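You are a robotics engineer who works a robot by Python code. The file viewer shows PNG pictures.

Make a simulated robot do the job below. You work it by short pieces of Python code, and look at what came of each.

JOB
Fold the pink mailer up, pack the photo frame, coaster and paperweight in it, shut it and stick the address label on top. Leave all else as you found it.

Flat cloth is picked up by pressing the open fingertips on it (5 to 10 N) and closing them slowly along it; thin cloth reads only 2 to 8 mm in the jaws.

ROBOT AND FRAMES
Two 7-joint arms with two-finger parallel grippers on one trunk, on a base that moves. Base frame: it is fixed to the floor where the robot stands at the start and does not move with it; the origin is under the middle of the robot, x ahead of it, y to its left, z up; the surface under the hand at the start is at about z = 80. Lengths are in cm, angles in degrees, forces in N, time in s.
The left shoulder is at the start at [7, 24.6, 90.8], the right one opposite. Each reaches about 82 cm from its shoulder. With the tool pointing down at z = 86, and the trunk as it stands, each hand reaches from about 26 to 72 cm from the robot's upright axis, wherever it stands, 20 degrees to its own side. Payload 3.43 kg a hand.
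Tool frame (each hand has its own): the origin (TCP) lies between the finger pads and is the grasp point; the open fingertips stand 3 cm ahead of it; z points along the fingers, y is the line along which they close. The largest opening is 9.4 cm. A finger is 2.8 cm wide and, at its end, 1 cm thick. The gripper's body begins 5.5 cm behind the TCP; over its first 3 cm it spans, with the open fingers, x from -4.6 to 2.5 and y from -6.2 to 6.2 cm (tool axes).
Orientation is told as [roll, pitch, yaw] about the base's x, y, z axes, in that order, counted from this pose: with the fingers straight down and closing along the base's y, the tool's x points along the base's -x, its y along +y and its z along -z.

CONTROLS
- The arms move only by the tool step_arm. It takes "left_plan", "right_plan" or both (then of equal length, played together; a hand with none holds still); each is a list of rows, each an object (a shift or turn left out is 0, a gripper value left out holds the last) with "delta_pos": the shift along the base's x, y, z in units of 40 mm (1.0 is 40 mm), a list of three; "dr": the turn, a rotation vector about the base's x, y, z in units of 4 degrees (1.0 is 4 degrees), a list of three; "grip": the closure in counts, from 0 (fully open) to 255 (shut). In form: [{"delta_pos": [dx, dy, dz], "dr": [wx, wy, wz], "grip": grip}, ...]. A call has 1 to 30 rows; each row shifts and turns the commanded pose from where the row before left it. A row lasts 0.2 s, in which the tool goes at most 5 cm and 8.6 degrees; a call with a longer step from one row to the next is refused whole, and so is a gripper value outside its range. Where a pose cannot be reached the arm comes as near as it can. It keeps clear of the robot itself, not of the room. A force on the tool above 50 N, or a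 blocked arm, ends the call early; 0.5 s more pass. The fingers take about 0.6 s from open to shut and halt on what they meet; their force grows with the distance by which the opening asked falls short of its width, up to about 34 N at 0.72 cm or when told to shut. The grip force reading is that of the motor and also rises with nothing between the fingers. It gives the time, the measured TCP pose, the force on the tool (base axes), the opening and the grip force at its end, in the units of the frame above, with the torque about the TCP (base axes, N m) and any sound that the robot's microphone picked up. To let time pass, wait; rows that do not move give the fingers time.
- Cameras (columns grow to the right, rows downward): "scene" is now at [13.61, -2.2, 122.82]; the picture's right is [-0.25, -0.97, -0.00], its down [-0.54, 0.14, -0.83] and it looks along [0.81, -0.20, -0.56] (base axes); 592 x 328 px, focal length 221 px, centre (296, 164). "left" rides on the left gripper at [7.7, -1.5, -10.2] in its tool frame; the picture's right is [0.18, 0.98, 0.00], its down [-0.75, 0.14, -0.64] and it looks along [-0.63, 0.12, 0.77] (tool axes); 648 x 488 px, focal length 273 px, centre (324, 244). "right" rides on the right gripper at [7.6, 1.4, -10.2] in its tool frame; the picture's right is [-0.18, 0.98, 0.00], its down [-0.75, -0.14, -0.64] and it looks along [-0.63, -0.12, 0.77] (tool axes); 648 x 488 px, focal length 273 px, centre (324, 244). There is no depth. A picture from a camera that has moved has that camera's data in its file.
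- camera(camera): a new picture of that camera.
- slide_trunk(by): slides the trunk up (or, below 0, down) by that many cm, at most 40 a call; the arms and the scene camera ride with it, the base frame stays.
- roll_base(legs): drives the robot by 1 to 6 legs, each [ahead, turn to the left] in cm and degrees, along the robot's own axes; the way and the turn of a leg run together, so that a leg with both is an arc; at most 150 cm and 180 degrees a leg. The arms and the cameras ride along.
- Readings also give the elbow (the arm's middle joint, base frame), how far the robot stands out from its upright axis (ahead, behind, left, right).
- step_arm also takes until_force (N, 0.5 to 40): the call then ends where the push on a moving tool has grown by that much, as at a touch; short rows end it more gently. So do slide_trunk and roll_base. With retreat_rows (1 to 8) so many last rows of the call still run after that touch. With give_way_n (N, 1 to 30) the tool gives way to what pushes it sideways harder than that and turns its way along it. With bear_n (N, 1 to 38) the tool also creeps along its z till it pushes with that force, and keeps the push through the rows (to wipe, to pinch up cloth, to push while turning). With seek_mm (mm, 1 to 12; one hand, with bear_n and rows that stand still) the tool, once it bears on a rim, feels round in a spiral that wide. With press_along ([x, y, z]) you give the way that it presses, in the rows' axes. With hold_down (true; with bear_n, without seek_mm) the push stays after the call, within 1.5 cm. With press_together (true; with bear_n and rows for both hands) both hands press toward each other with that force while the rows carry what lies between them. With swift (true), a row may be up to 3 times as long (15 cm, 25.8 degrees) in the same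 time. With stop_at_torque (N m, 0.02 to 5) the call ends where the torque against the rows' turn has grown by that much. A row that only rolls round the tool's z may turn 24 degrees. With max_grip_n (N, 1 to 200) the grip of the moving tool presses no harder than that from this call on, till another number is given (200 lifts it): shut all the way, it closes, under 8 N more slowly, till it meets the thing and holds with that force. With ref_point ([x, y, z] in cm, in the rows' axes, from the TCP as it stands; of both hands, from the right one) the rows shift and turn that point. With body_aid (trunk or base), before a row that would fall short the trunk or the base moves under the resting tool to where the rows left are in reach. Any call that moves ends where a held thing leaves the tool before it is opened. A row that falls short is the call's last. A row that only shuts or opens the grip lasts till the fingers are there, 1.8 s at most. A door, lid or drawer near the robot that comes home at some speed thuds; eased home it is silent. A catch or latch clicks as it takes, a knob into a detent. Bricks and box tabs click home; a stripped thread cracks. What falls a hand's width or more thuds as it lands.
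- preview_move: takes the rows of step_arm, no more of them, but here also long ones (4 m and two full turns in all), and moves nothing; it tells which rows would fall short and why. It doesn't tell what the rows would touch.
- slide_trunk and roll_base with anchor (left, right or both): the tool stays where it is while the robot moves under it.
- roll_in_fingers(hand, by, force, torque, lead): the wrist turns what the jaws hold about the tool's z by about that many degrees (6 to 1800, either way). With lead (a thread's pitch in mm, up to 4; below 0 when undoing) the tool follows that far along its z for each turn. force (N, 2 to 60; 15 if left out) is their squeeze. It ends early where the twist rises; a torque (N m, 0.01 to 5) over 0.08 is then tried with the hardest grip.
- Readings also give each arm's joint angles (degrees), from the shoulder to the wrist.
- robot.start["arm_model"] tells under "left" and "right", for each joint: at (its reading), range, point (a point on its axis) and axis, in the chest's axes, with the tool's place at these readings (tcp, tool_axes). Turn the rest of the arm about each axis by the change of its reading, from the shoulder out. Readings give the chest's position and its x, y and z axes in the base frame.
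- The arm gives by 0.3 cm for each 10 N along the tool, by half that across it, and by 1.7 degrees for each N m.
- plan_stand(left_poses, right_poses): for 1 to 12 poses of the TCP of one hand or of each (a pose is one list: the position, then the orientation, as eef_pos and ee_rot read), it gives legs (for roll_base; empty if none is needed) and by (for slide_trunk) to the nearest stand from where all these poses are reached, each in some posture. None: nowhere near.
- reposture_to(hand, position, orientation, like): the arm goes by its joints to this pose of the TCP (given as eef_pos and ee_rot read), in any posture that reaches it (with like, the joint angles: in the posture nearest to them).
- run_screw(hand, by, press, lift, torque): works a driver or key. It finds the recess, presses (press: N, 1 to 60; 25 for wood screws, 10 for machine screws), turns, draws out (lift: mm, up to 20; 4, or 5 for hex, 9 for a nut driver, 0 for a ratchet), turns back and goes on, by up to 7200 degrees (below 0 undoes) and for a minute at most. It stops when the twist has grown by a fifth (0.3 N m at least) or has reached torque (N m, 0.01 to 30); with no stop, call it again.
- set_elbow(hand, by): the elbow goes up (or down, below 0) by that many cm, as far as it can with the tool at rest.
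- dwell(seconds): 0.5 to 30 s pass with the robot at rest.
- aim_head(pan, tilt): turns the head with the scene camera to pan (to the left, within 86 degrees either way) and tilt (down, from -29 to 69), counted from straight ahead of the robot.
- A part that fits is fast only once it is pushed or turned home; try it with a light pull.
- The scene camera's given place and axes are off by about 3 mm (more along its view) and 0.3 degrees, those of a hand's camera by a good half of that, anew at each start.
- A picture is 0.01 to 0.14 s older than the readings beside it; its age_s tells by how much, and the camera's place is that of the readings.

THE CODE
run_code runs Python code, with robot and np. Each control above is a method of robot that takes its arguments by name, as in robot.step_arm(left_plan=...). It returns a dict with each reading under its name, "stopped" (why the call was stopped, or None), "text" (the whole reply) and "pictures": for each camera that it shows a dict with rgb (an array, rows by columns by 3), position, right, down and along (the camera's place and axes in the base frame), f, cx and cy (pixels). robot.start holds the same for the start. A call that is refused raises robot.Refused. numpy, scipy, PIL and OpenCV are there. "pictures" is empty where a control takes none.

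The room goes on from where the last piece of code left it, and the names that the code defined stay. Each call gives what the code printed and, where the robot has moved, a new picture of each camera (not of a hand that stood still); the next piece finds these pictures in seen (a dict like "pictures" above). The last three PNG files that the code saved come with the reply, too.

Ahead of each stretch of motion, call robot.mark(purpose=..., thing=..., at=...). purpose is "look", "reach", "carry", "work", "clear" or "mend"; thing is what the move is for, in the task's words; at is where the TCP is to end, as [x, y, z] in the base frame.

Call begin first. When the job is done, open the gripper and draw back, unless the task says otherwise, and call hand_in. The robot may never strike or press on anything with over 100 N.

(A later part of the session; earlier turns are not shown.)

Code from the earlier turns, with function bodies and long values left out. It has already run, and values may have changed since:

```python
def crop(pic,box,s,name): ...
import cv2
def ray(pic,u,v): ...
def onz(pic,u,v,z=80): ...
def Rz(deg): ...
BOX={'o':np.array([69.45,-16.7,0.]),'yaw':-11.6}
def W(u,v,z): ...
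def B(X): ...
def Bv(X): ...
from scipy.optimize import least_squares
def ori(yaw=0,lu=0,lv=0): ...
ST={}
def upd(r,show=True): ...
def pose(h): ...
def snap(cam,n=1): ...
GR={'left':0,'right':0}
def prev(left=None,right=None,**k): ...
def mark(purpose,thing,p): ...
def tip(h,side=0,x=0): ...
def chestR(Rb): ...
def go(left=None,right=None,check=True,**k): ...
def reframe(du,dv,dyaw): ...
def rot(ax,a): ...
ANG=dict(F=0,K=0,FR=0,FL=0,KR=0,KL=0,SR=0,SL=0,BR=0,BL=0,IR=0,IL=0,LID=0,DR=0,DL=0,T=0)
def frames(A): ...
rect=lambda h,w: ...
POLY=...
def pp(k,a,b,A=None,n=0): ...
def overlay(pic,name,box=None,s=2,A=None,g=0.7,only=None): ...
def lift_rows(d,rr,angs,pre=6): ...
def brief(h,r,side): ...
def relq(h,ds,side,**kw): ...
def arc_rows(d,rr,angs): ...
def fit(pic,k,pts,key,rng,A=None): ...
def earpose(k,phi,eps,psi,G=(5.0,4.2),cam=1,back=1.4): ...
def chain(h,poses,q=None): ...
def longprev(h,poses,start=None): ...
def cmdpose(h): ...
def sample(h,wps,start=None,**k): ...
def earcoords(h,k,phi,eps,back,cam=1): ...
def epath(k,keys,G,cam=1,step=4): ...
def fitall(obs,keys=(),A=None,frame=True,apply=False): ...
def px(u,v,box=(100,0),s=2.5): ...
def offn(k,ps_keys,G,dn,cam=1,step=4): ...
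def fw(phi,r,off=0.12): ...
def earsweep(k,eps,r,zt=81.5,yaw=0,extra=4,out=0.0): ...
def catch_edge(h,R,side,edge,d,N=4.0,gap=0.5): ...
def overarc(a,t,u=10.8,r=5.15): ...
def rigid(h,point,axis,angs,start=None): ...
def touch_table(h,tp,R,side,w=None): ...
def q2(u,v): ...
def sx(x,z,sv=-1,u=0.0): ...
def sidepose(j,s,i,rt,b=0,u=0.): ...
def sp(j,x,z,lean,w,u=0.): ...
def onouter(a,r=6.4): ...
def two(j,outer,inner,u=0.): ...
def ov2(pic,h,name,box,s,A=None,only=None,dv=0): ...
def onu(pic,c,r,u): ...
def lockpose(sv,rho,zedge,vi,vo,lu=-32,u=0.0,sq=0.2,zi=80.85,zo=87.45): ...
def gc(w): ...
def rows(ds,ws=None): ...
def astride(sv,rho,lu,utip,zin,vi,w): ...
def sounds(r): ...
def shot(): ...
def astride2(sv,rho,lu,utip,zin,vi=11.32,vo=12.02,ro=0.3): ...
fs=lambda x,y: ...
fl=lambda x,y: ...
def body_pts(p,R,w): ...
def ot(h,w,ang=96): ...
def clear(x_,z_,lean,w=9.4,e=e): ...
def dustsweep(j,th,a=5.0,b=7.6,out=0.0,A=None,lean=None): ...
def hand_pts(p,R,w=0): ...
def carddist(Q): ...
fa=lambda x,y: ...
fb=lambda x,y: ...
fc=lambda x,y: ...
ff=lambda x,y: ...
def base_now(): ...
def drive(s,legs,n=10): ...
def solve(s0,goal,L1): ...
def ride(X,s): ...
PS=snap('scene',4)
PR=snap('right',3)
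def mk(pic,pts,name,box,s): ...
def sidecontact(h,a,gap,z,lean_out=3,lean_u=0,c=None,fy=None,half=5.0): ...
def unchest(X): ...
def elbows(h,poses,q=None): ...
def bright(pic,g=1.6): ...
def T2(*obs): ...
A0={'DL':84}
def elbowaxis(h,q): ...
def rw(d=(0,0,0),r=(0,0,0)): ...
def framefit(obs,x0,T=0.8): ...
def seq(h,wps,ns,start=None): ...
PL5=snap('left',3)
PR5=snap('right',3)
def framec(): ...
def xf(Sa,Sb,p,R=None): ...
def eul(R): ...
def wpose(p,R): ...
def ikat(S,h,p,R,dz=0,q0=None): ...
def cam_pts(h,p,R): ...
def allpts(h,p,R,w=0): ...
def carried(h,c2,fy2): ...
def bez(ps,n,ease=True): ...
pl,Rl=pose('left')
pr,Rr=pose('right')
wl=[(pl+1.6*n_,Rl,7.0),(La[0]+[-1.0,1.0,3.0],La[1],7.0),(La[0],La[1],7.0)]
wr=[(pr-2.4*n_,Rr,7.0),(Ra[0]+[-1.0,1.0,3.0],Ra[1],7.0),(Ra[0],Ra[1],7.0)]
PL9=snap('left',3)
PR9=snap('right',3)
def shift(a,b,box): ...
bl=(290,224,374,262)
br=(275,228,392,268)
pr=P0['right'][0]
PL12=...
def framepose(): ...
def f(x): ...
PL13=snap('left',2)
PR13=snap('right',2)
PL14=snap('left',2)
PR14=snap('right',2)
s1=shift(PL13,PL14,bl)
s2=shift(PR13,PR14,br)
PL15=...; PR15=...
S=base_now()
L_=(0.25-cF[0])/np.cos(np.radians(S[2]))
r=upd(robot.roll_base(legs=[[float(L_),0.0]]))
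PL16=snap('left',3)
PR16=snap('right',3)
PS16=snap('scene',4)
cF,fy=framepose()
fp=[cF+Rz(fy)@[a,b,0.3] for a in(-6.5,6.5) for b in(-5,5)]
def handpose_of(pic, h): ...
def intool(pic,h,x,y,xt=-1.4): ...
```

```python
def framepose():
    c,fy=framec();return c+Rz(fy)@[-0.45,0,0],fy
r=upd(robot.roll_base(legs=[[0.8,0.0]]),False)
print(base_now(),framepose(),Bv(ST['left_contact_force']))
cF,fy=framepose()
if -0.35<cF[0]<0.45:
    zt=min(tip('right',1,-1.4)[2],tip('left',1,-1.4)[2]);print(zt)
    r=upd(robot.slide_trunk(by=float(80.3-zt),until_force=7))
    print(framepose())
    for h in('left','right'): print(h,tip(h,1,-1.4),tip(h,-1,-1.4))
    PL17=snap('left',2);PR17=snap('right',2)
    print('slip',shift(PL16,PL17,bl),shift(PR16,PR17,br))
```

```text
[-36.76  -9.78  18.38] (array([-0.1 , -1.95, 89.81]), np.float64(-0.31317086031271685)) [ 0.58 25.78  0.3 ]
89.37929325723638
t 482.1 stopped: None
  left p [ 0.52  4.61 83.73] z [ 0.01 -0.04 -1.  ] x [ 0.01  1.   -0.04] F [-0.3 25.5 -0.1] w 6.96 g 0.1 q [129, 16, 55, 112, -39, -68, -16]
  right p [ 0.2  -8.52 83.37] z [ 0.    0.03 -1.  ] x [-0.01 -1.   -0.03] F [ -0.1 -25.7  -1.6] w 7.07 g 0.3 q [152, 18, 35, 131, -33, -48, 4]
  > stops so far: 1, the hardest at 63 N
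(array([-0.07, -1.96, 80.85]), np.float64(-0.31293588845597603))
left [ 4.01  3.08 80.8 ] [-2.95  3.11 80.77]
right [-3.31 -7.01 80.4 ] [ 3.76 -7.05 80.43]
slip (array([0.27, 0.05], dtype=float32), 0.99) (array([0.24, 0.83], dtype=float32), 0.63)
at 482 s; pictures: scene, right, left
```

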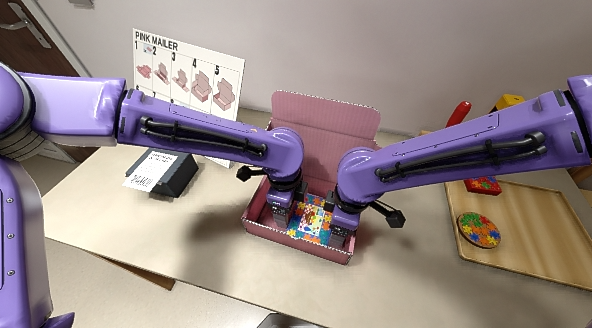

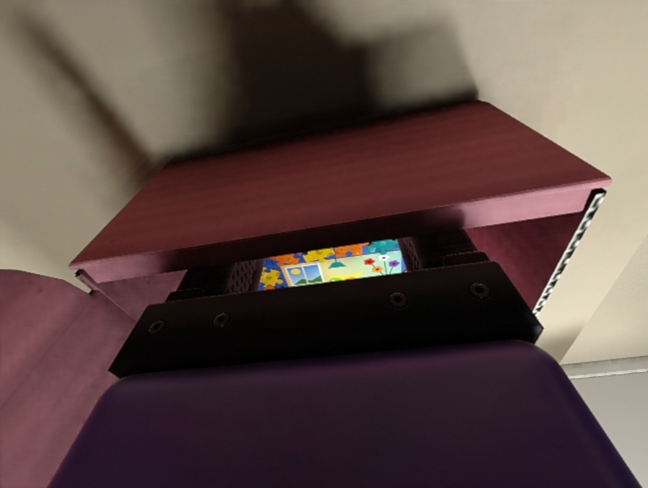

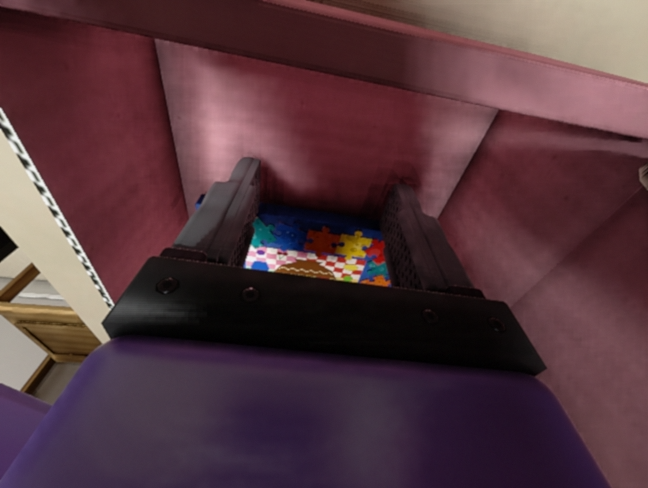

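```python
from matplotlib.path import Path as MPath
ANG['DL']=82
def cloud(A=None,keys=None,step=0.4):
    Fr=frames({**ANG,**(A or {})});out={}
    for k,poly in POLY.items():
        if keys is not None and k not in keys: continue
        poly=np.array(poly,float);lo,hi=poly.min(0),poly.max(0)
        g=np.array([(a,b) for a in np.arange(lo[0],hi[0],step) for b in np.arange(lo[1],hi[1],step)])
        g=g[MPath(poly).contains_points(g)]
        e=np.vstack([np.linspace(p,q,int(np.linalg.norm(p-q)/0.25)+2) for p,q in zip(poly,np.roll(poly,-1,0))])
        g=np.vstack([g,e]);o,x,y,z=Fr[k];out[k]=o+g[:,:1]*x+g[:,1:]*y
    return out
def sdbox(X,lo,hi):
    d=np.maximum(np.array(lo)-X,X-np.array(hi));return np.linalg.norm(np.maximum(d,0),axis=1)+np.minimum(d.max(1),0)
def handsd(h,p,R,w,X):
    T=(X-p)@R;y=-1.5 if h=='left' else 1.4;o={}
    for s,nm in((1,'f+'),(-1,'f-')):
        Ts=T*[1,s,1]
        o[nm]=np.minimum.reduce([sdbox(Ts,[-1.4,w/2,0.9],[1.4,w/2+1.0,3]),sdbox(Ts,[-1.4,w/2,-5.5],[1.4,w/2+1.75,0.9]),sdbox(Ts,[-1.4,w/2-0.23,-5.5],[1.4,w/2+1.75,0])])
    o['body']=sdbox(T,[-4.7,-6.3,-13],[2.7,6.3,-5.5])
    rr=np.hypot(T[:,0],T[:,1]);d=np.stack([rr-5.2,np.abs(T[:,2]+19)-5.5],1);o['wrist']=np.linalg.norm(np.maximum(d,0),axis=1)+np.minimum(d.max(1),0)
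    o['cam']=sdbox(T,[5.7,y-2.2,-13.5],[10.2,y+2.2,-9.0])
    return o
KEYS=['F','K','SR','SL','BR','BL','IR','IL','LID','DR','DL','T']
def clear(h,Pp,RR,ws,A=None,keys=KEYS,top=4,skip=()):
    C=cloud(A,keys);res={}
    for i,(p,R,w) in enumerate(zip(Pp,RR,ws)):
        R=R.as_matrix() if hasattr(R,'as_matrix') else R
        for k,X in C.items():
            for part,d in handsd(h,p,R,w,X).items():
                if (part,k) in skip: continue
                m=d.min()-0.11
                if m<res.get((part,k),(99,))[0]: res[(part,k)]=(round(float(m),2),i)
    print(h,sorted(res.items(),key=lambda x:x[1])[:top])
def checkpath(h,wps,A=None,n=40,**k):
    Pp,RR,G=sample(h,wps,n=n);clear(h,Pp,RR,9.41*(1-G/255),A,**k)
pl,Rl=pose('left');pr,Rr=pose('right')
Rl0=ori(-90,lv=2);Rr0=ori(90)
CO=np.array([10.85,-40.0,81.4])
wl=[(pl+[0,0.7,0.1],Rl,7),(np.array([-0.4,5.3,88]),Rl,7),(np.array([-1.6,5.2,92.5]),Rl0,6),(np.array([-5.8,6.5,95]),Rl0,3),(np.array([-6.5,18,96]),Rl0,0)]
wr=[(pr+[0,-0.25,0.1],Rr,7),(np.array([0,-8.7,88]),Rr,7),(np.array([-0.5,-8.7,92.5]),Rr,7),(np.array([-0.5,-24,93.5]),Rr0,8),(np.array([10.85,-39.5,90]),Rr0,9.41),(np.array([10.85,-40,86.5]),Rr0,9.41)]
checkpath('left',wl);checkpath('right',wr)
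elbows('left',[w[:2] for w in wl]);elbows('right',[w[:2] for w in wr])
elbows('right',[(np.array([0,-2,85]),Rr0),(np.array([-1,5.7,83.5]),Rr0)])
```

```text
Traceback (most recent call last):
  File "code189", line 1, in <module>
    from matplotlib.path import Path as MPath
ModuleNotFoundError: No module named 'matplotlib'
at 482 s; pictures: none, as the robot has not moved
```

```python
ANG['DL']=82
def cloud(A=None,keys=None,step=0.4):
    Fr=frames({**ANG,**(A or {})});out={}
    for k,poly in POLY.items():
        if keys is not None and k not in keys: continue
        poly=np.array(poly,float);lo,hi=poly.min(0),poly.max(0);cp=poly.astype(np.float32).reshape(-1,1,2)
        g=np.array([(a,b) for a in np.arange(lo[0],hi[0],step) for b in np.arange(lo[1],hi[1],step) if cv2.pointPolygonTest(cp,(float(a),float(b)),False)>=0]).reshape(-1,2)
        e=np.vstack([np.linspace(p,q,int(np.linalg.norm(p-q)/0.25)+2) for p,q in zip(poly,np.roll(poly,-1,0))])
        g=np.vstack([g,e]);o,x,y,z=Fr[k];out[k]=o+g[:,:1]*x+g[:,1:]*y
    return out
def sdbox(X,lo,hi):
    d=np.maximum(np.array(lo)-X,X-np.array(hi));return np.linalg.norm(np.maximum(d,0),axis=1)+np.minimum(d.max(1),0)
def handsd(h,p,R,w,X):
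    T=(X-p)@R;y=-1.5 if h=='left' else 1.4;o={}
    for s,nm in((1,'f+'),(-1,'f-')):
        Ts=T*[1,s,1]
        o[nm]=np.minimum.reduce([sdbox(Ts,[-1.4,w/2,0.9],[1.4,w/2+1.0,3]),sdbox(Ts,[-1.4,w/2,-5.5],[1.4,w/2+1.75,0.9]),sdbox(Ts,[-1.4,w/2-0.23,-5.5],[1.4,w/2+1.75,0])])
    o['body']=sdbox(T,[-4.7,-6.3,-13],[2.7,6.3,-5.5])
    rr=np.hypot(T[:,0],T[:,1]);d=np.stack([rr-5.2,np.abs(T[:,2]+19)-5.5],1);o['wrist']=np.linalg.norm(np.maximum(d,0),axis=1)+np.minimum(d.max(1),0)
    o['cam']=sdbox(T,[5.7,y-2.2,-13.5],[10.2,y+2.2,-9.0])
    return o
KEYS=['F','K','SR','SL','BR','BL','IR','IL','LID','DR','DL','T']
def clear(h,Pp,RR,ws,A=None,keys=KEYS,top=4,skip=()):
    C=cloud(A,keys);res={}
    for i,(p,R,w) in enumerate(zip(Pp,RR,ws)):
        R=R.as_matrix() if hasattr(R,'as_matrix') else R
        for k,X in C.items():
            for part,d in handsd(h,p,R,w,X).items():
                if (part,k) in skip: continue
                m=d.min()-0.11
                if m<res.get((part,k),(99,))[0]: res[(part,k)]=(round(float(m),2),i)
    print(h,sorted(res.items(),key=lambda x:x[1])[:top])
def checkpath(h,wps,A=None,n=40,**k):
    Pp,RR,G=sample(h,wps,n=n);clear(h,Pp,RR,9.41*(1-G/255),A,**k)
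pl,Rl=pose('left');pr,Rr=pose('right');print(GR,POLY['T'],POLY['DR'],POLY['LID'])
Rl0=ori(-90,lv=2);Rr0=ori(90)
CO=np.array([10.85,-40.0,81.4])
wl=[(pl+[0,0.7,0.1],Rl,7),(np.array([-0.4,5.3,88]),Rl,7),(np.array([-1.6,5.2,92.5]),Rl0,6),(np.array([-5.8,6.5,95]),Rl0,3),(np.array([-6.5,18,96]),Rl0,0)]
wr=[(pr+[0,-0.25,0.1],Rr,7),(np.array([0,-8.7,88]),Rr,7),(np.array([-0.5,-8.7,92.5]),Rr,7),(np.array([-0.5,-24,93.5]),Rr0,8),(np.array([10.85,-39.5,90]),Rr0,9.41),(np.array([10.85,-40,86.5]),Rr0,9.41)]
checkpath('left',wl);checkpath('right',wr)
elbows('left',[w[:2] for w in wl]);elbows('right',[w[:2] for w in wr])
elbows('right',[(np.array([0,-2,85]),Rr0),(np.array([-1,5.7,83.5]),Rr0)])
```

```text
{'left': 65, 'right': 65} [(0, -10.3), (5.5, -10.2), (6.7, -9), (6.7, 9), (5.5, 10.2), (0, 10.3)] [(0, 0.3), (1.8, 0.6), (4, 2.8), (5.5, 5), (6.3, 7.3), (6.3, 12.2), (0, 14.3)] [(0, -10.75), (14.85, -10.75), (14.85, 10.75), (0, 10.75)]
left [(('cam', 'DL'), (0.69, 0)), (('wrist', 'DL'), (0.71, 2)), (('body', 'LID'), (1.08, 0)), (('f+', 'K'), (1.82, 0))]
right [(('f-', 'BR'), (0.8, 1)), (('f-', 'IR'), (0.8, 1)), (('f+', 'BR'), (0.84, 1)), (('f+', 'IR'), (0.84, 1))]
left [ 0.5  5.3 83.8] [129.  17.  54. 113. -39. -68. -16.] 0.0 elbow [-18.3  29.1 118.4] wrist [  0.4   6.  102.8]
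left [-0.4  5.3 88. ] [134.  20.  57. 114. -33. -73. -16.] 0.0 elbow [-20.3  29.6 120.2] wrist [ -0.5   6.  107. ]
left [-1.6  5.2 92.5] [139.  22.  60. 114. -26. -79. -15.] 0.0 elbow [-22.6  30.  121.9] wrist [ -1.6   5.9 111.5]
left [-5.8  6.5 95. ] [146.  29.  61. 122. -22. -82. -13.] 0.0 elbow [-26.5  32.  122.9] wrist [ -5.8   7.2 114. ]
left [-6.5 18.  96. ] [150.  49.  51. 125. -24. -95. -21.] 0.0 elbow [-33.1  38.7 118.9] wrist [ -6.5  18.7 115. ]
right [ 0.2 -8.8 83.5] [152.  18.  34. 132. -33. -48.   4.] 0.0 elbow [ -5.6 -33.2 125.4] wrist [  0.1  -9.4 102.5]
right [ 0.  -8.7 88. ] [158.  22.  37. 131. -25. -57.   4.] 0.0 elbow [ -7.5 -35.8 126.3] wrist [ -0.1  -9.3 107. ]
right [-0.5 -8.7 92.5] [163.  25.  40. 130. -18. -67.   5.] 0.0 elbow [ -9.4 -37.8 126.9] wrist [ -0.6  -9.3 111.5]
right [ -0.5 -24.   93.5] [ 170.   77.   34.  144.  -26. -114.   26.] 0.0 elbow [ -9.9 -56.1 109.4] wrist [ -0.5 -24.  112.5]
right [ 10.8 -39.5  90. ] [ 154.  105.   46.  123.  -30. -149.   14.] 0.0 elbow [-13.8 -58.1  95.9] wrist [ 10.8 -39.5 109. ]
right [ 10.8 -40.   86.5] [ 156.  111.   40.  124.  -38. -148.   10.] 0.0 elbow [-14.8 -57.6  93. ] wrist [ 10.8 -40.  105.5]
right [ 0 -2 85] [147.   9.  43. 120. -24. -55.   8.] 0.0 elbow [ -5.1 -27.7 125. ] wrist [ -0.  -2. 104.]
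right [-1.   5.7 83.5] [140.  -3.  48. 106. -21. -57.  11.] 0.0 elbow [ -4.8 -20.9 122.6] wrist [ -1.    5.7 102.5]
at 482 s; pictures: none, as the robot has not moved
```

```python
cl=pl+[0,-0.5,0];cr=pr+[0,0.5,0]
wl=[(pl+[0,0.15,-0.1],Rl,7),(pl+[-0.3,0.65,0.3],Rl,7),(np.array([-0.6,5.3,88.5]),Rl,7),(np.array([-1.4,5.2,92.8]),Rl,7)]
wr=[(pr+[0,-0.15,-0.05],Rr,7),(pr+[0,-0.3,0.3],Rr,7),(np.array([0,-8.7,88.2]),Rr,7),(np.array([-0.3,-8.7,92.5]),Rr,7)]
lp,gl=seq('left',wl,[2,1,2,2],start=(cl,Rl));rp,gr=seq('right',wr,[2,1,2,2],start=(cr,Rr))
t=robot.preview_move(left_plan=lp,right_plan=rp)['text'];print(t)
mark('clear','photo frame',np.array([-8,-11.2,92.5]))
r=upd(robot.step_arm(left_plan=lp,right_plan=rp))
if not r['stopped']:
    PL18=snap('left',2);PR18=snap('right',2)
    r=upd(robot.roll_base(legs=[[-8.0,0.0]]));print(base_now())
    PS18=snap('scene',4)
    overlay(bright(PL18),'/tmp/l.png',(60,0,648,330),2);overlay(bright(PS18),'/tmp/s.png',(200,70,540,290),3.5)
```

```text
every row is in reach
t 484.1 stopped: None
  left p [-1.59  4.89 92.84] z [ 0.   -0.07 -1.  ] x [ 0.    1.   -0.07] F [-0.5  0.5 -0.4] w 6.96 g 0.1 q [140, 23, 60, 114, -25, -78, -16]
  right p [-0.29 -8.41 92.74] z [ 0.01  0.07 -1.  ] x [-0.01 -1.   -0.07] F [0.4 0.3 1.1] w 7.06 g 0.1 q [160, 30, 43, 129, -21, -68, 8]
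  > left joints allow a turn about the tool's z of: [220.0, -230.0]
  > right joints allow a turn about the tool's z of: [180.0, -260.0]
  > stops so far: 1, the hardest at 63 N
t 485.7 stopped: None
  left p [-9.    2.28 92.86] z [ 0.   -0.07 -1.  ] x [ 0.    1.   -0.07] F [-1.1  0.8 -0.2] w 6.96 g 0.1 q [140, 23, 60, 114, -25, -78, -16]
  right p [ -7.44 -10.86  92.73] z [ 0.    0.07 -1.  ] x [-0.01 -1.   -0.07] F [-0.3 -0.6  0.1] w 7.06 g 0.0 q [160, 30, 43, 129, -21, -68, 8]
  > stops so far: 1, the hardest at 63 N
[-44.53 -12.36  18.48]
at 486 s; pictures: scene, right, left, l.png, s.png
```

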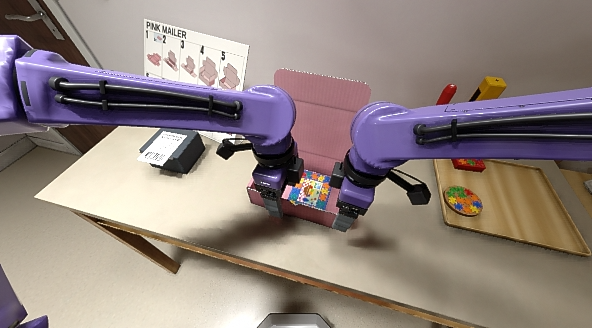

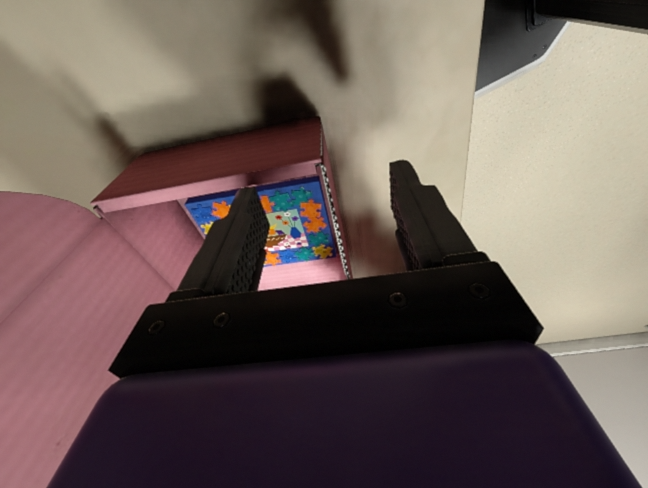

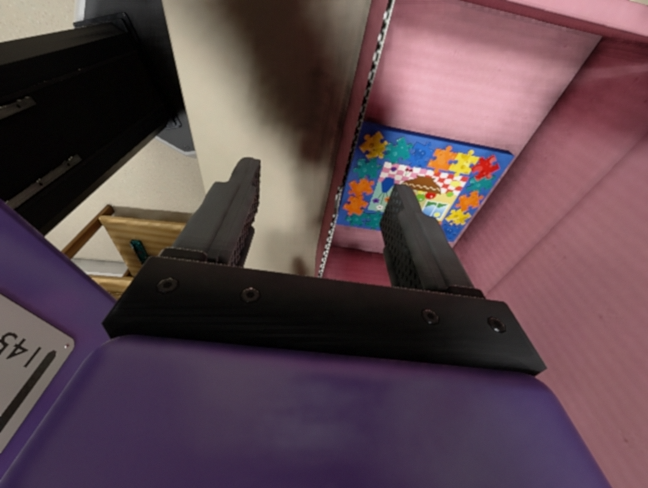

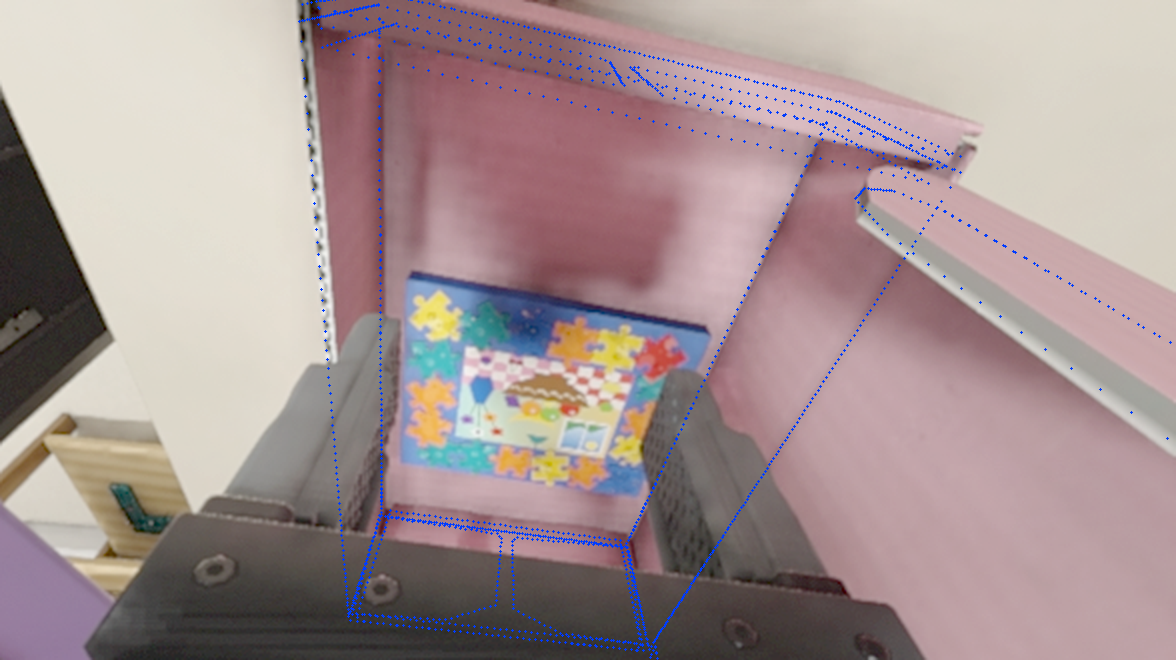

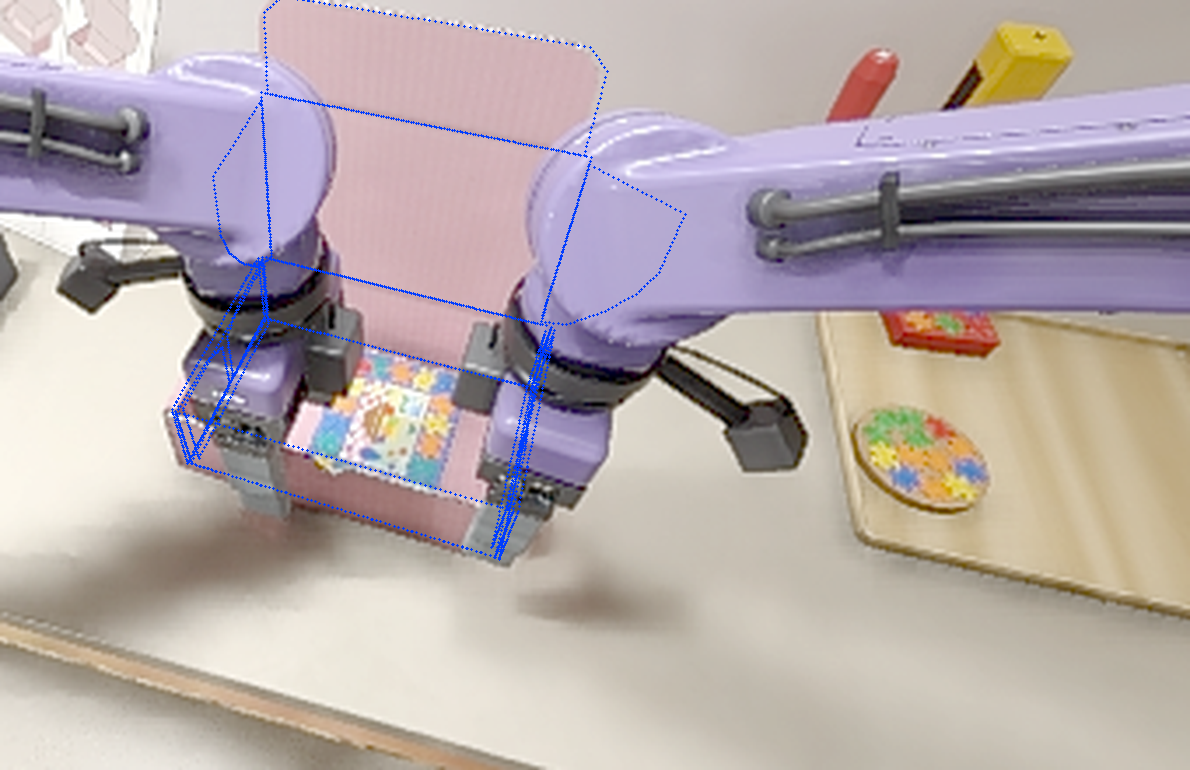

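```python
Snow=base_now()
pl,Rl=pose('left');pr,Rr=pose('right')
wl=[(np.array([-8.5,9,94.5]),ori(-90,lv=4),4),(np.array([-7.5,20,95]),ori(-90,lv=8),0)]
wr=[(np.array([-1.5,-23,92.8]),Rr0,8.5),(np.array([9.5,-38.2,90]),Rr0,9.41),(np.array([10.85,-40,87.3]),Rr0,9.41)]
checkpath('left',wl);checkpath('right',wr)
elbows('right',[w[:2] for w in wr]);prev(wl,wr,smooth=0.5)
mark('reach','coaster',np.array([10.85,-40,83.6]))
r=go(wl,wr,v=3.8,smooth=0.5)
print(B(ST['right_elbow']))
PR19=snap('right',4);PL19=snap('left',3)
co=[np.array([10.85+4.5*np.cos(a),-40+4.5*np.sin(a),81.4]) for a in np.arange(0,6.28,0.2618)]
mk(bright(PR19),co,'/tmp/r.png',(180,60,480,300),4);overlay(bright(PL19),'/tmp/l.png',(200,0,648,330),2.5)
```

```text
left [(('f+', 'F'), (3.26, 0)), (('body', 'DL'), (3.81, 31)), (('f+', 'BL'), (4.01, 17)), (('f+', 'IL'), (4.01, 17))]
right [(('f-', 'SR'), (2.23, 0)), (('f-', 'BR'), (2.23, 0)), (('f-', 'IR'), (2.27, 0)), (('f+', 'SR'), (3.06, 4))]
right [ -1.5 -23.   92.8] [170.  48.  23. 130. -28. -84.  -1.] 0.0 elbow [-17.3 -51.1 121. ] wrist [ -1.5 -23.  111.8]
right [  9.5 -38.2  90. ] [ 170.   77.   16.  111.  -41. -110.  -12.] 0.0 elbow [-17.1 -58.7 108.1] wrist [  9.5 -38.2 109. ]
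right [ 10.8 -40.   87.3] [ 167.   80.   15.  108.  -46. -107.  -17.] 0.0 elbow [-16.9 -58.9 106.8] wrist [ 10.8 -40.  106.3]
11 rows
every row is in reach
t 488.3 stopped: None
  left p [-7.59 20.14 95.01] z [ 0.   -0.13 -0.99] x [ 0.    0.99 -0.13] F [-0.3  0.4 -0.5] w 0.0 g 24.5 q [141, 48, 51, 109, -24, -94, -34]
  right p [ 10.59 -39.97  87.33] z [-0.01  0.01 -1.  ] x [-0.   -1.   -0.01] F [-0.  -0.3  0.5] w 9.24 g 0.1 q [151, 85, 34, 108, -46, -114, -12]
  > left joints allow a turn about the tool's z of: [190.0, -270.0]
  > right joints allow a turn about the tool's z of: [190.0, -160.0]
  > stops so far: 1, the hardest at 63 N
[-16.73 -59.16 104.39]
at 488 s; pictures: scene, right, left, r.png, l.png
```

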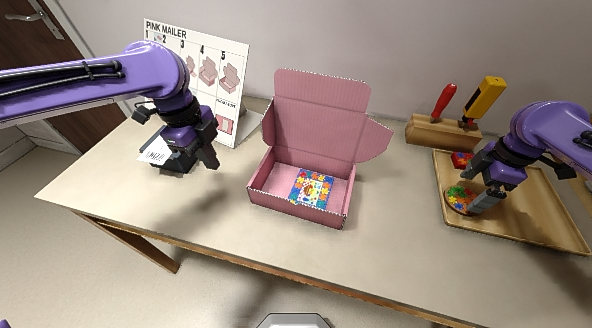

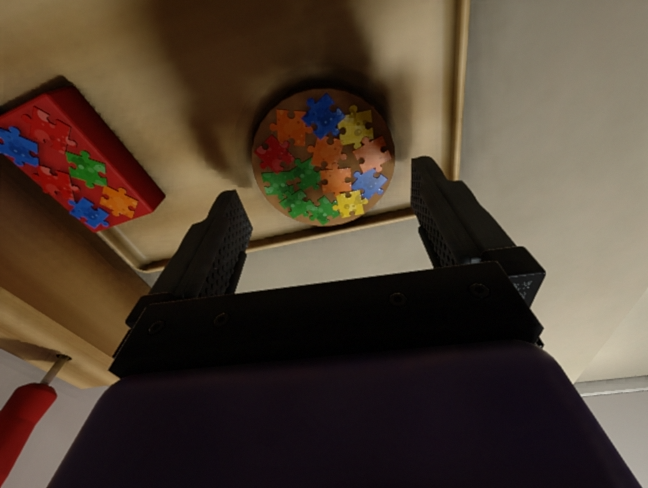

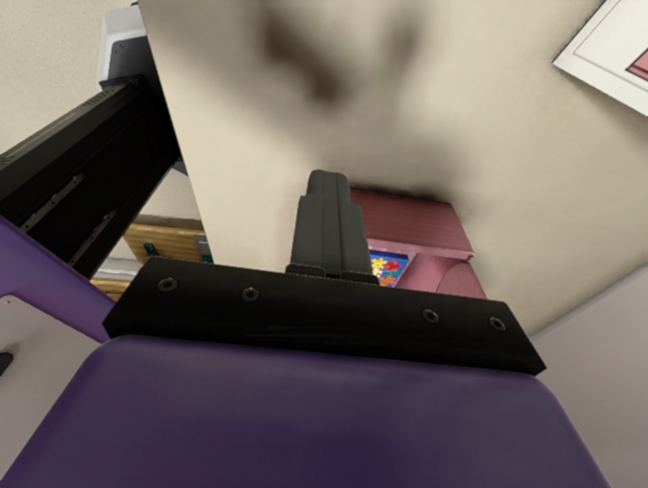

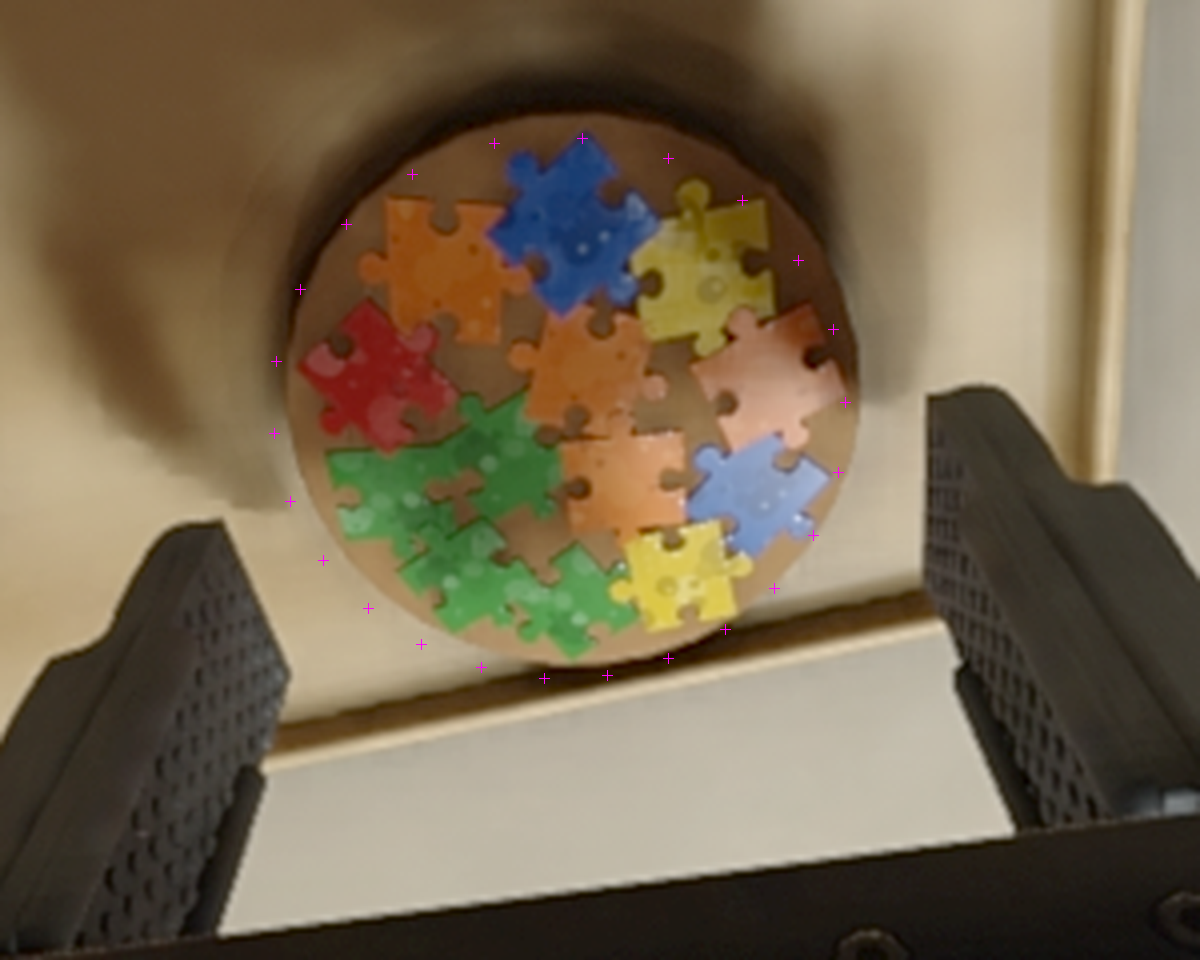

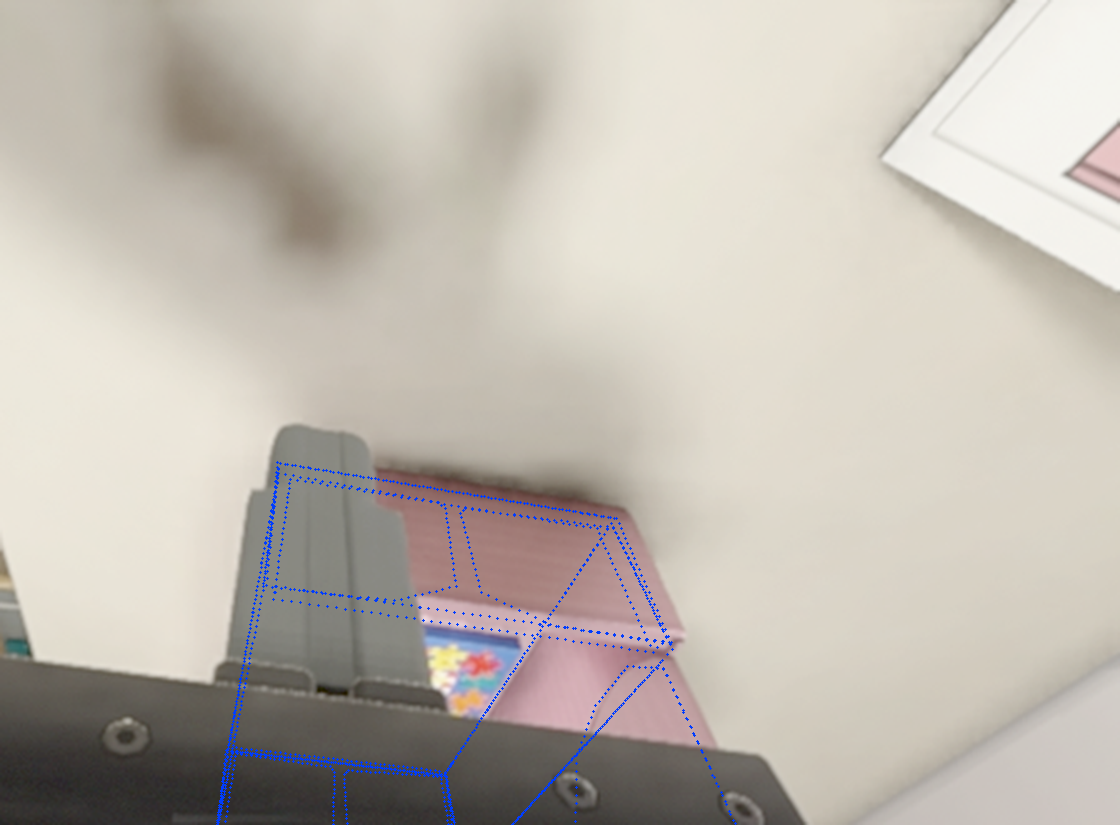

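```python
rr=robot.camera(camera='right');print({k:rr[k] for k in rr if 'width' in k or 'eef' in k},GR);upd(rr,False)
ep=np.array([(570,113),(450,140),(350,220),(300,310),(288,400),(320,510),(400,610),(500,655),(590,665),(690,645),(780,580),(840,480),(858,400),(845,300),(790,205),(680,135)])/4+[180,60]
def circ(Q):
    r_=least_squares(lambda x:np.linalg.norm(Q[:,:2]-x[:2],axis=1)-x[2],[Q[:,0].mean(),Q[:,1].mean(),4.5]);return r_.x.round(2),np.abs(r_.fun).max().round(2)
for z in(81.1,81.3,81.5): print(z,circ(np.array([B(onz(PR19,x,y,z)) for x,y in ep])))
p,R=pose('right');o=R.T@(B(PR19['position'])-p)
for x,y in((220/4+180,521/4+60),(927/4+180,397/4+60)):
    d=R.T@Bv(ray(PR19,x,y));print((o+d*(3-o[2])/d[2]).round(2))
# height by two views: white dot pair on the blue piece
crop(bright(PL12),(450,85,648,245),5,'/tmp/l.png');print(p,R[:,2])
```

```text
{} {'left': 255, 'right': 0}
81.1 (array([ 10.6 , -40.11,   4.54]), np.float64(0.09))
81.3 (array([ 10.58, -40.2 ,   4.49]), np.float64(0.09))
81.5 (array([ 10.57, -40.29,   4.43]), np.float64(0.09))
[ 1.3  -4.74  3.  ]
[1.31 4.7  3.  ]
[ 10.59 -39.97  87.33] [-0.01  0.01 -1.  ]
at 488 s; pictures: l.png
```

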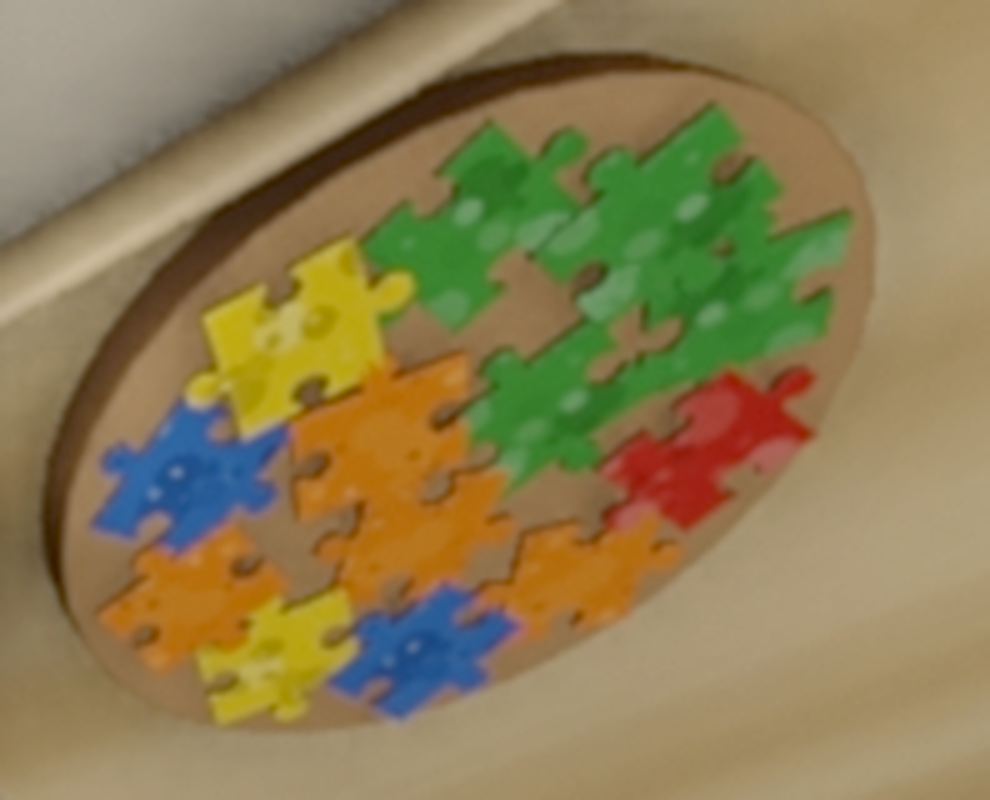

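```python
CO=np.array([10.58,-40.2,81.3])
r=go(right=[(np.array([CO[0],CO[1],84.9]),Rr0)],n=3,show=False)
t0=tip('right');print(t0,ST['right_gripper_width'])
d=np.array([CO[0]-t0[0],CO[1]-t0[1],0])
ds=[d*0.6+[0,0,-0.12],d*0.4+[0,0,-0.15]]+[(0,0,-(t0[2]-0.27-80.55)/4)]*4
r=upd(robot.step_arm(right_plan=rows(ds),until_force=4))
print(tip('right',1),tip('right',-1))
```

```text
[ 10.53 -40.21  81.8 ] 9.24
t 491.0 stopped: None
  left p [-7.58 20.14 95.  ] z [ 0.   -0.13 -0.99] x [ 0.    0.99 -0.13] F [-0.8  0.7  0.1] w 0.0 g 24.0 q [141, 47, 51, 109, -24, -94, -34]
  right p [ 10.62 -40.09  83.59] z [ 0.01 -0.   -1.  ] x [ 0. -1.  0.] F [0.8 1.3 0.2] w 9.24 g 0.0 q [148, 86, 32, 110, -53, -108, -16]
  > right joints allow a turn about the tool's z of: [190.0, -150.0]
  > stops so far: 1, the hardest at 63 N
[  6.03 -40.1   80.55] [ 15.27 -40.09  80.63]
at 491 s; pictures: scene, right
```

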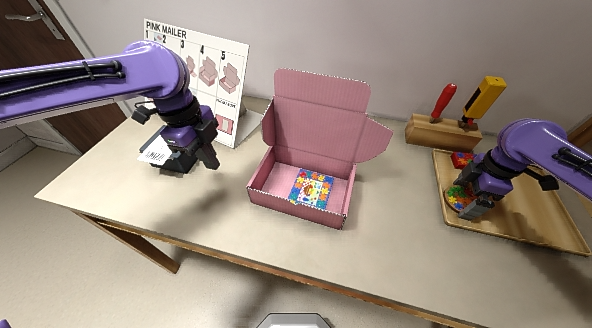

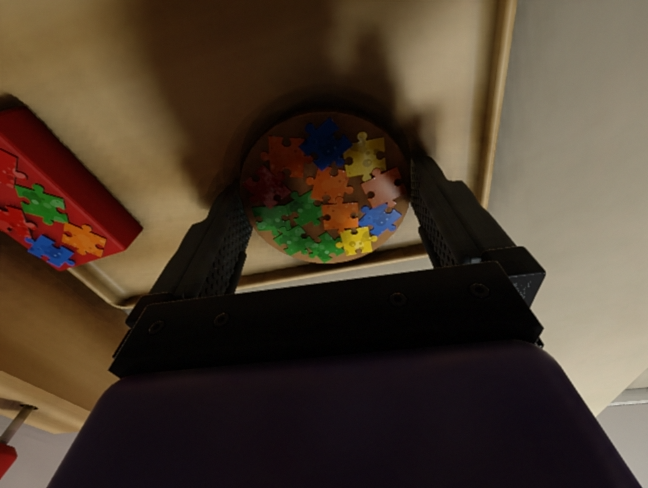

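```python
r=upd(robot.step_arm(right_plan=[{'delta_pos':[0,0,-0.01],'grip':255}]+[{'delta_pos':[0,0,0]}]*2,max_grip_n=20));GR['right']=255
PR20=snap('right',2)
if ST['right_gripper_width']>8.3:
    mark('carry','coaster',np.array([0,-2,84.1]))
    r=upd(robot.step_arm(right_plan=rows([(0,-0.1,0.7),(-0.1,0,1.5),(-0.4,0.5,2.0)])))
    PR21=snap('right',2);print(shift(PR20,PR21,(270,140,385,250)))
    crop(bright(PR21),(180,80,480,300),3,'/tmp/r.png')
```

```text
t 491.9 stopped: None
  left p [-7.58 20.14 94.99] z [ 0.   -0.13 -0.99] x [ 0.    0.99 -0.13] F [ 0.6  0.2 -0.1] w 0.0 g 24.5 q [141, 47, 51, 109, -24, -94, -34]
  right p [ 10.63 -40.08  83.58] z [ 0.01 -0.   -1.  ] x [ 0. -1.  0.] F [-0.2  0.6  0.4] w 8.8 g 18.0 q [148, 86, 32, 110, -53, -107, -16]
  > left_mean force: [0.46, -0.17, -0.45]
  > right_mean force: [0.21, -0.16, -0.06]
  > right joints allow a turn about the tool's z of: [190.0, -150.0]
  > stops so far: 1, the hardest at 63 N
t 493.0 stopped: None
  left p [-7.61 20.16 95.  ] z [ 0.   -0.13 -0.99] x [ 0.    0.99 -0.13] F [-0.  -0.2 -0.2] w 0.0 g 23.6 q [141, 47, 51, 109, -24, -94, -34]
  right p [ 10.11 -39.76  87.61] z [ 0.01 -0.   -1.  ] x [ 0. -1.  0.] F [-0.3  0.4  0. ] w 8.8 g 18.5 q [152, 86, 35, 110, -46, -116, -10]
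  > right joints allow a turn about the tool's z of: [180.0, -160.0]
  > stops so far: 1, the hardest at 63 N
(array([ 0.03, -0.01], dtype=float32), 1.0)
at 493 s; pictures: scene, right, r.png
```

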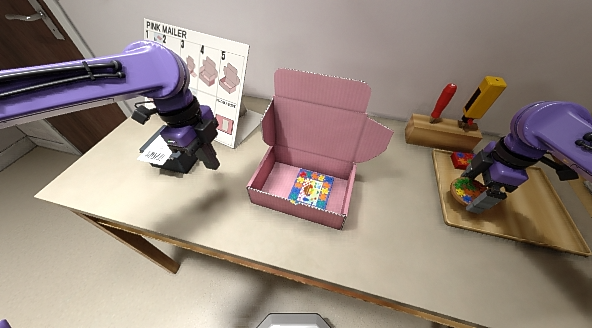

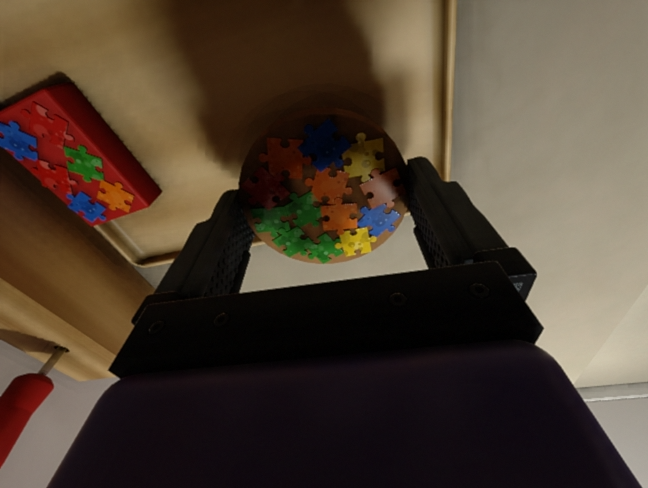

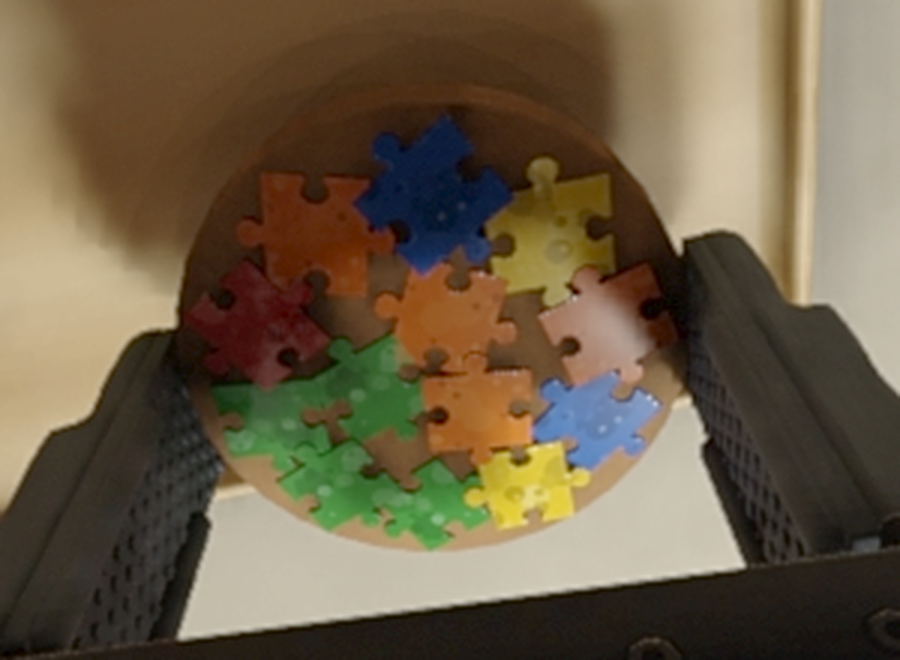

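```python
wr=[(np.array([4.5,-31,91.5]),Rr0),(np.array([-0.3,-22,93]),Rr0),(np.array([-0.5,-7,93]),Rr0),(np.array([-0.2,-2.2,90.5]),Rr0),(np.array([-0.15,-2.0,85.6]),Rr0)]
Pp,RR,G=sample('right',wr,v=3.2,smooth=0.5);clear('right',Pp,RR,[9.0]*len(Pp))
Q=Pp[Pp[:,1]>-17];print(Q.round(1))
elbows('right',[w[:2] for w in wr])
r=go(right=wr,v=3.2,smooth=0.5)
if not r['stopped']:
    r=upd(robot.step_arm(right_plan=rows([(0,0,-0.3)]*6),until_force=4));print(tip('right'))
```

```text
right [(('f+', 'F'), (1.22, 15)), (('f-', 'K'), (1.6, 15)), (('f-', 'LID'), (1.71, 15)), (('body', 'LID'), (1.82, 15))]
[[ -0.4 -15.4  93. ]
 [ -0.4 -12.3  93. ]
 [ -0.5  -9.2  92.9]
 [ -0.4  -6.2  92.3]
 [ -0.3  -3.8  90.9]
 [ -0.2  -2.4  88.5]
 [ -0.2  -2.   85.6]]
right [  4.5 -31.   91.5] [ 155.   76.   37.  122.  -37. -113.    5.] 0.0 elbow [-15.7 -57.7 108.3] wrist [  4.5 -31.  110.5]
right [ -0.3 -22.   93. ] [ 150.   60.   45.  127.  -32. -100.   13.] 0.0 elbow [-13.  -53.  114.6] wrist [ -0.3 -22.  112. ]
right [-0.5 -7.  93. ] [137.  30.  57. 110. -28. -88.  17.] 0.0 elbow [ -8.  -38.8 119.6] wrist [ -0.5  -7.  112. ]
right [-0.2 -2.2 90.5] [131.  21.  58. 102. -29. -84.  17.] 0.0 elbow [ -6.6 -33.9 118.7] wrist [ -0.2  -2.2 109.5]
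right [-0.2 -2.  85.6] [126.  20.  56. 103. -36. -78.  17.] 0.0 elbow [ -5.4 -32.8 116.8] wrist [ -0.2  -2.  104.6]
t 496.5 stopped: None
  left p [-7.58 20.15 95.  ] z [ 0.   -0.13 -0.99] x [ 0.    0.99 -0.13] F [-0.4  0.8 -0.1] w 0.0 g 23.9 q [141, 48, 50, 110, -24, -94, -34]
  right p [-0.1  -1.96 85.77] z [ 0. -0. -1.] x [ 0. -1.  0.] F [-0.1 -0.2 -0.6] w 8.8 g 18.7 q [127, 19, 55, 103, -36, -77, 17]
  > right joints allow a turn about the tool's z of: [200.0, -240.0]
  > stops so far: 1, the hardest at 63 N
t 498.2 stopped: stopped in row 6 (right hand): the force on the tool changed by as much as was asked; the commanded pose now lies on the row's line, as far along as the tool got
  left p [-7.6  20.15 94.99] z [ 0.   -0.13 -0.99] x [ 0.    0.99 -0.13] F [ 0.8  0.  -0.5] w 0.0 g 24.0 q [141, 48, 50, 110, -24, -94, -34]
  right p [-0.17 -2.03 84.54] z [ 0. -0. -1.] x [ 0. -1.  0.] F [ 0.8 -0.3  0.1] w 8.8 g 18.5 q [125, 19, 56, 103, -38, -76, 17]
  > right joints allow a turn about the tool's z of: [190.0, -240.0]
  > stops so far: 1, the hardest at 63 N
  > stopped in row 6 (right hand): the force on the tool changed by as much as was asked; the commanded pose now lies on the row's line, as far along as the tool got
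[-0.17 -2.03 81.54]
at 498 s; pictures: scene, right
```

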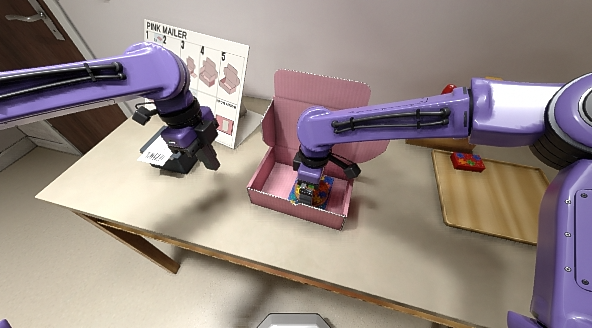

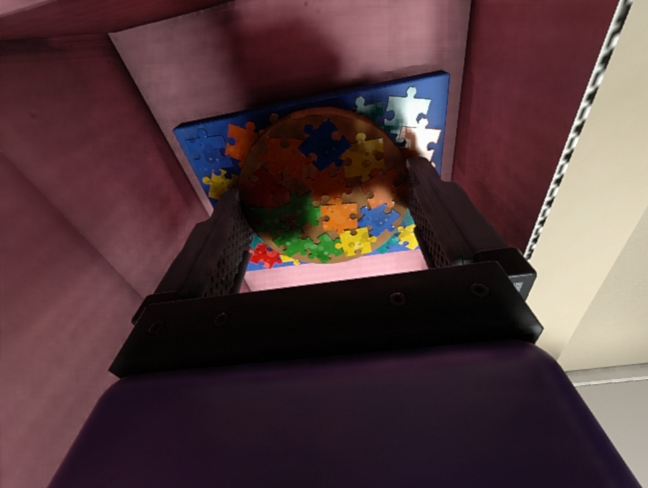

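```python
PS19=snap('scene',3)
crop(bright(PS18),(400,60,540,180),6,'/tmp/a.png');crop(bright(PS),(220,55,320,160),7,'/tmp/b.png');crop(bright(PS13) if 'PS13' in globals() else bright(PR),(0,200,200,440),4,'/tmp/c.png')
```

```text
at 498 s; pictures: a.png, b.png, c.png
```

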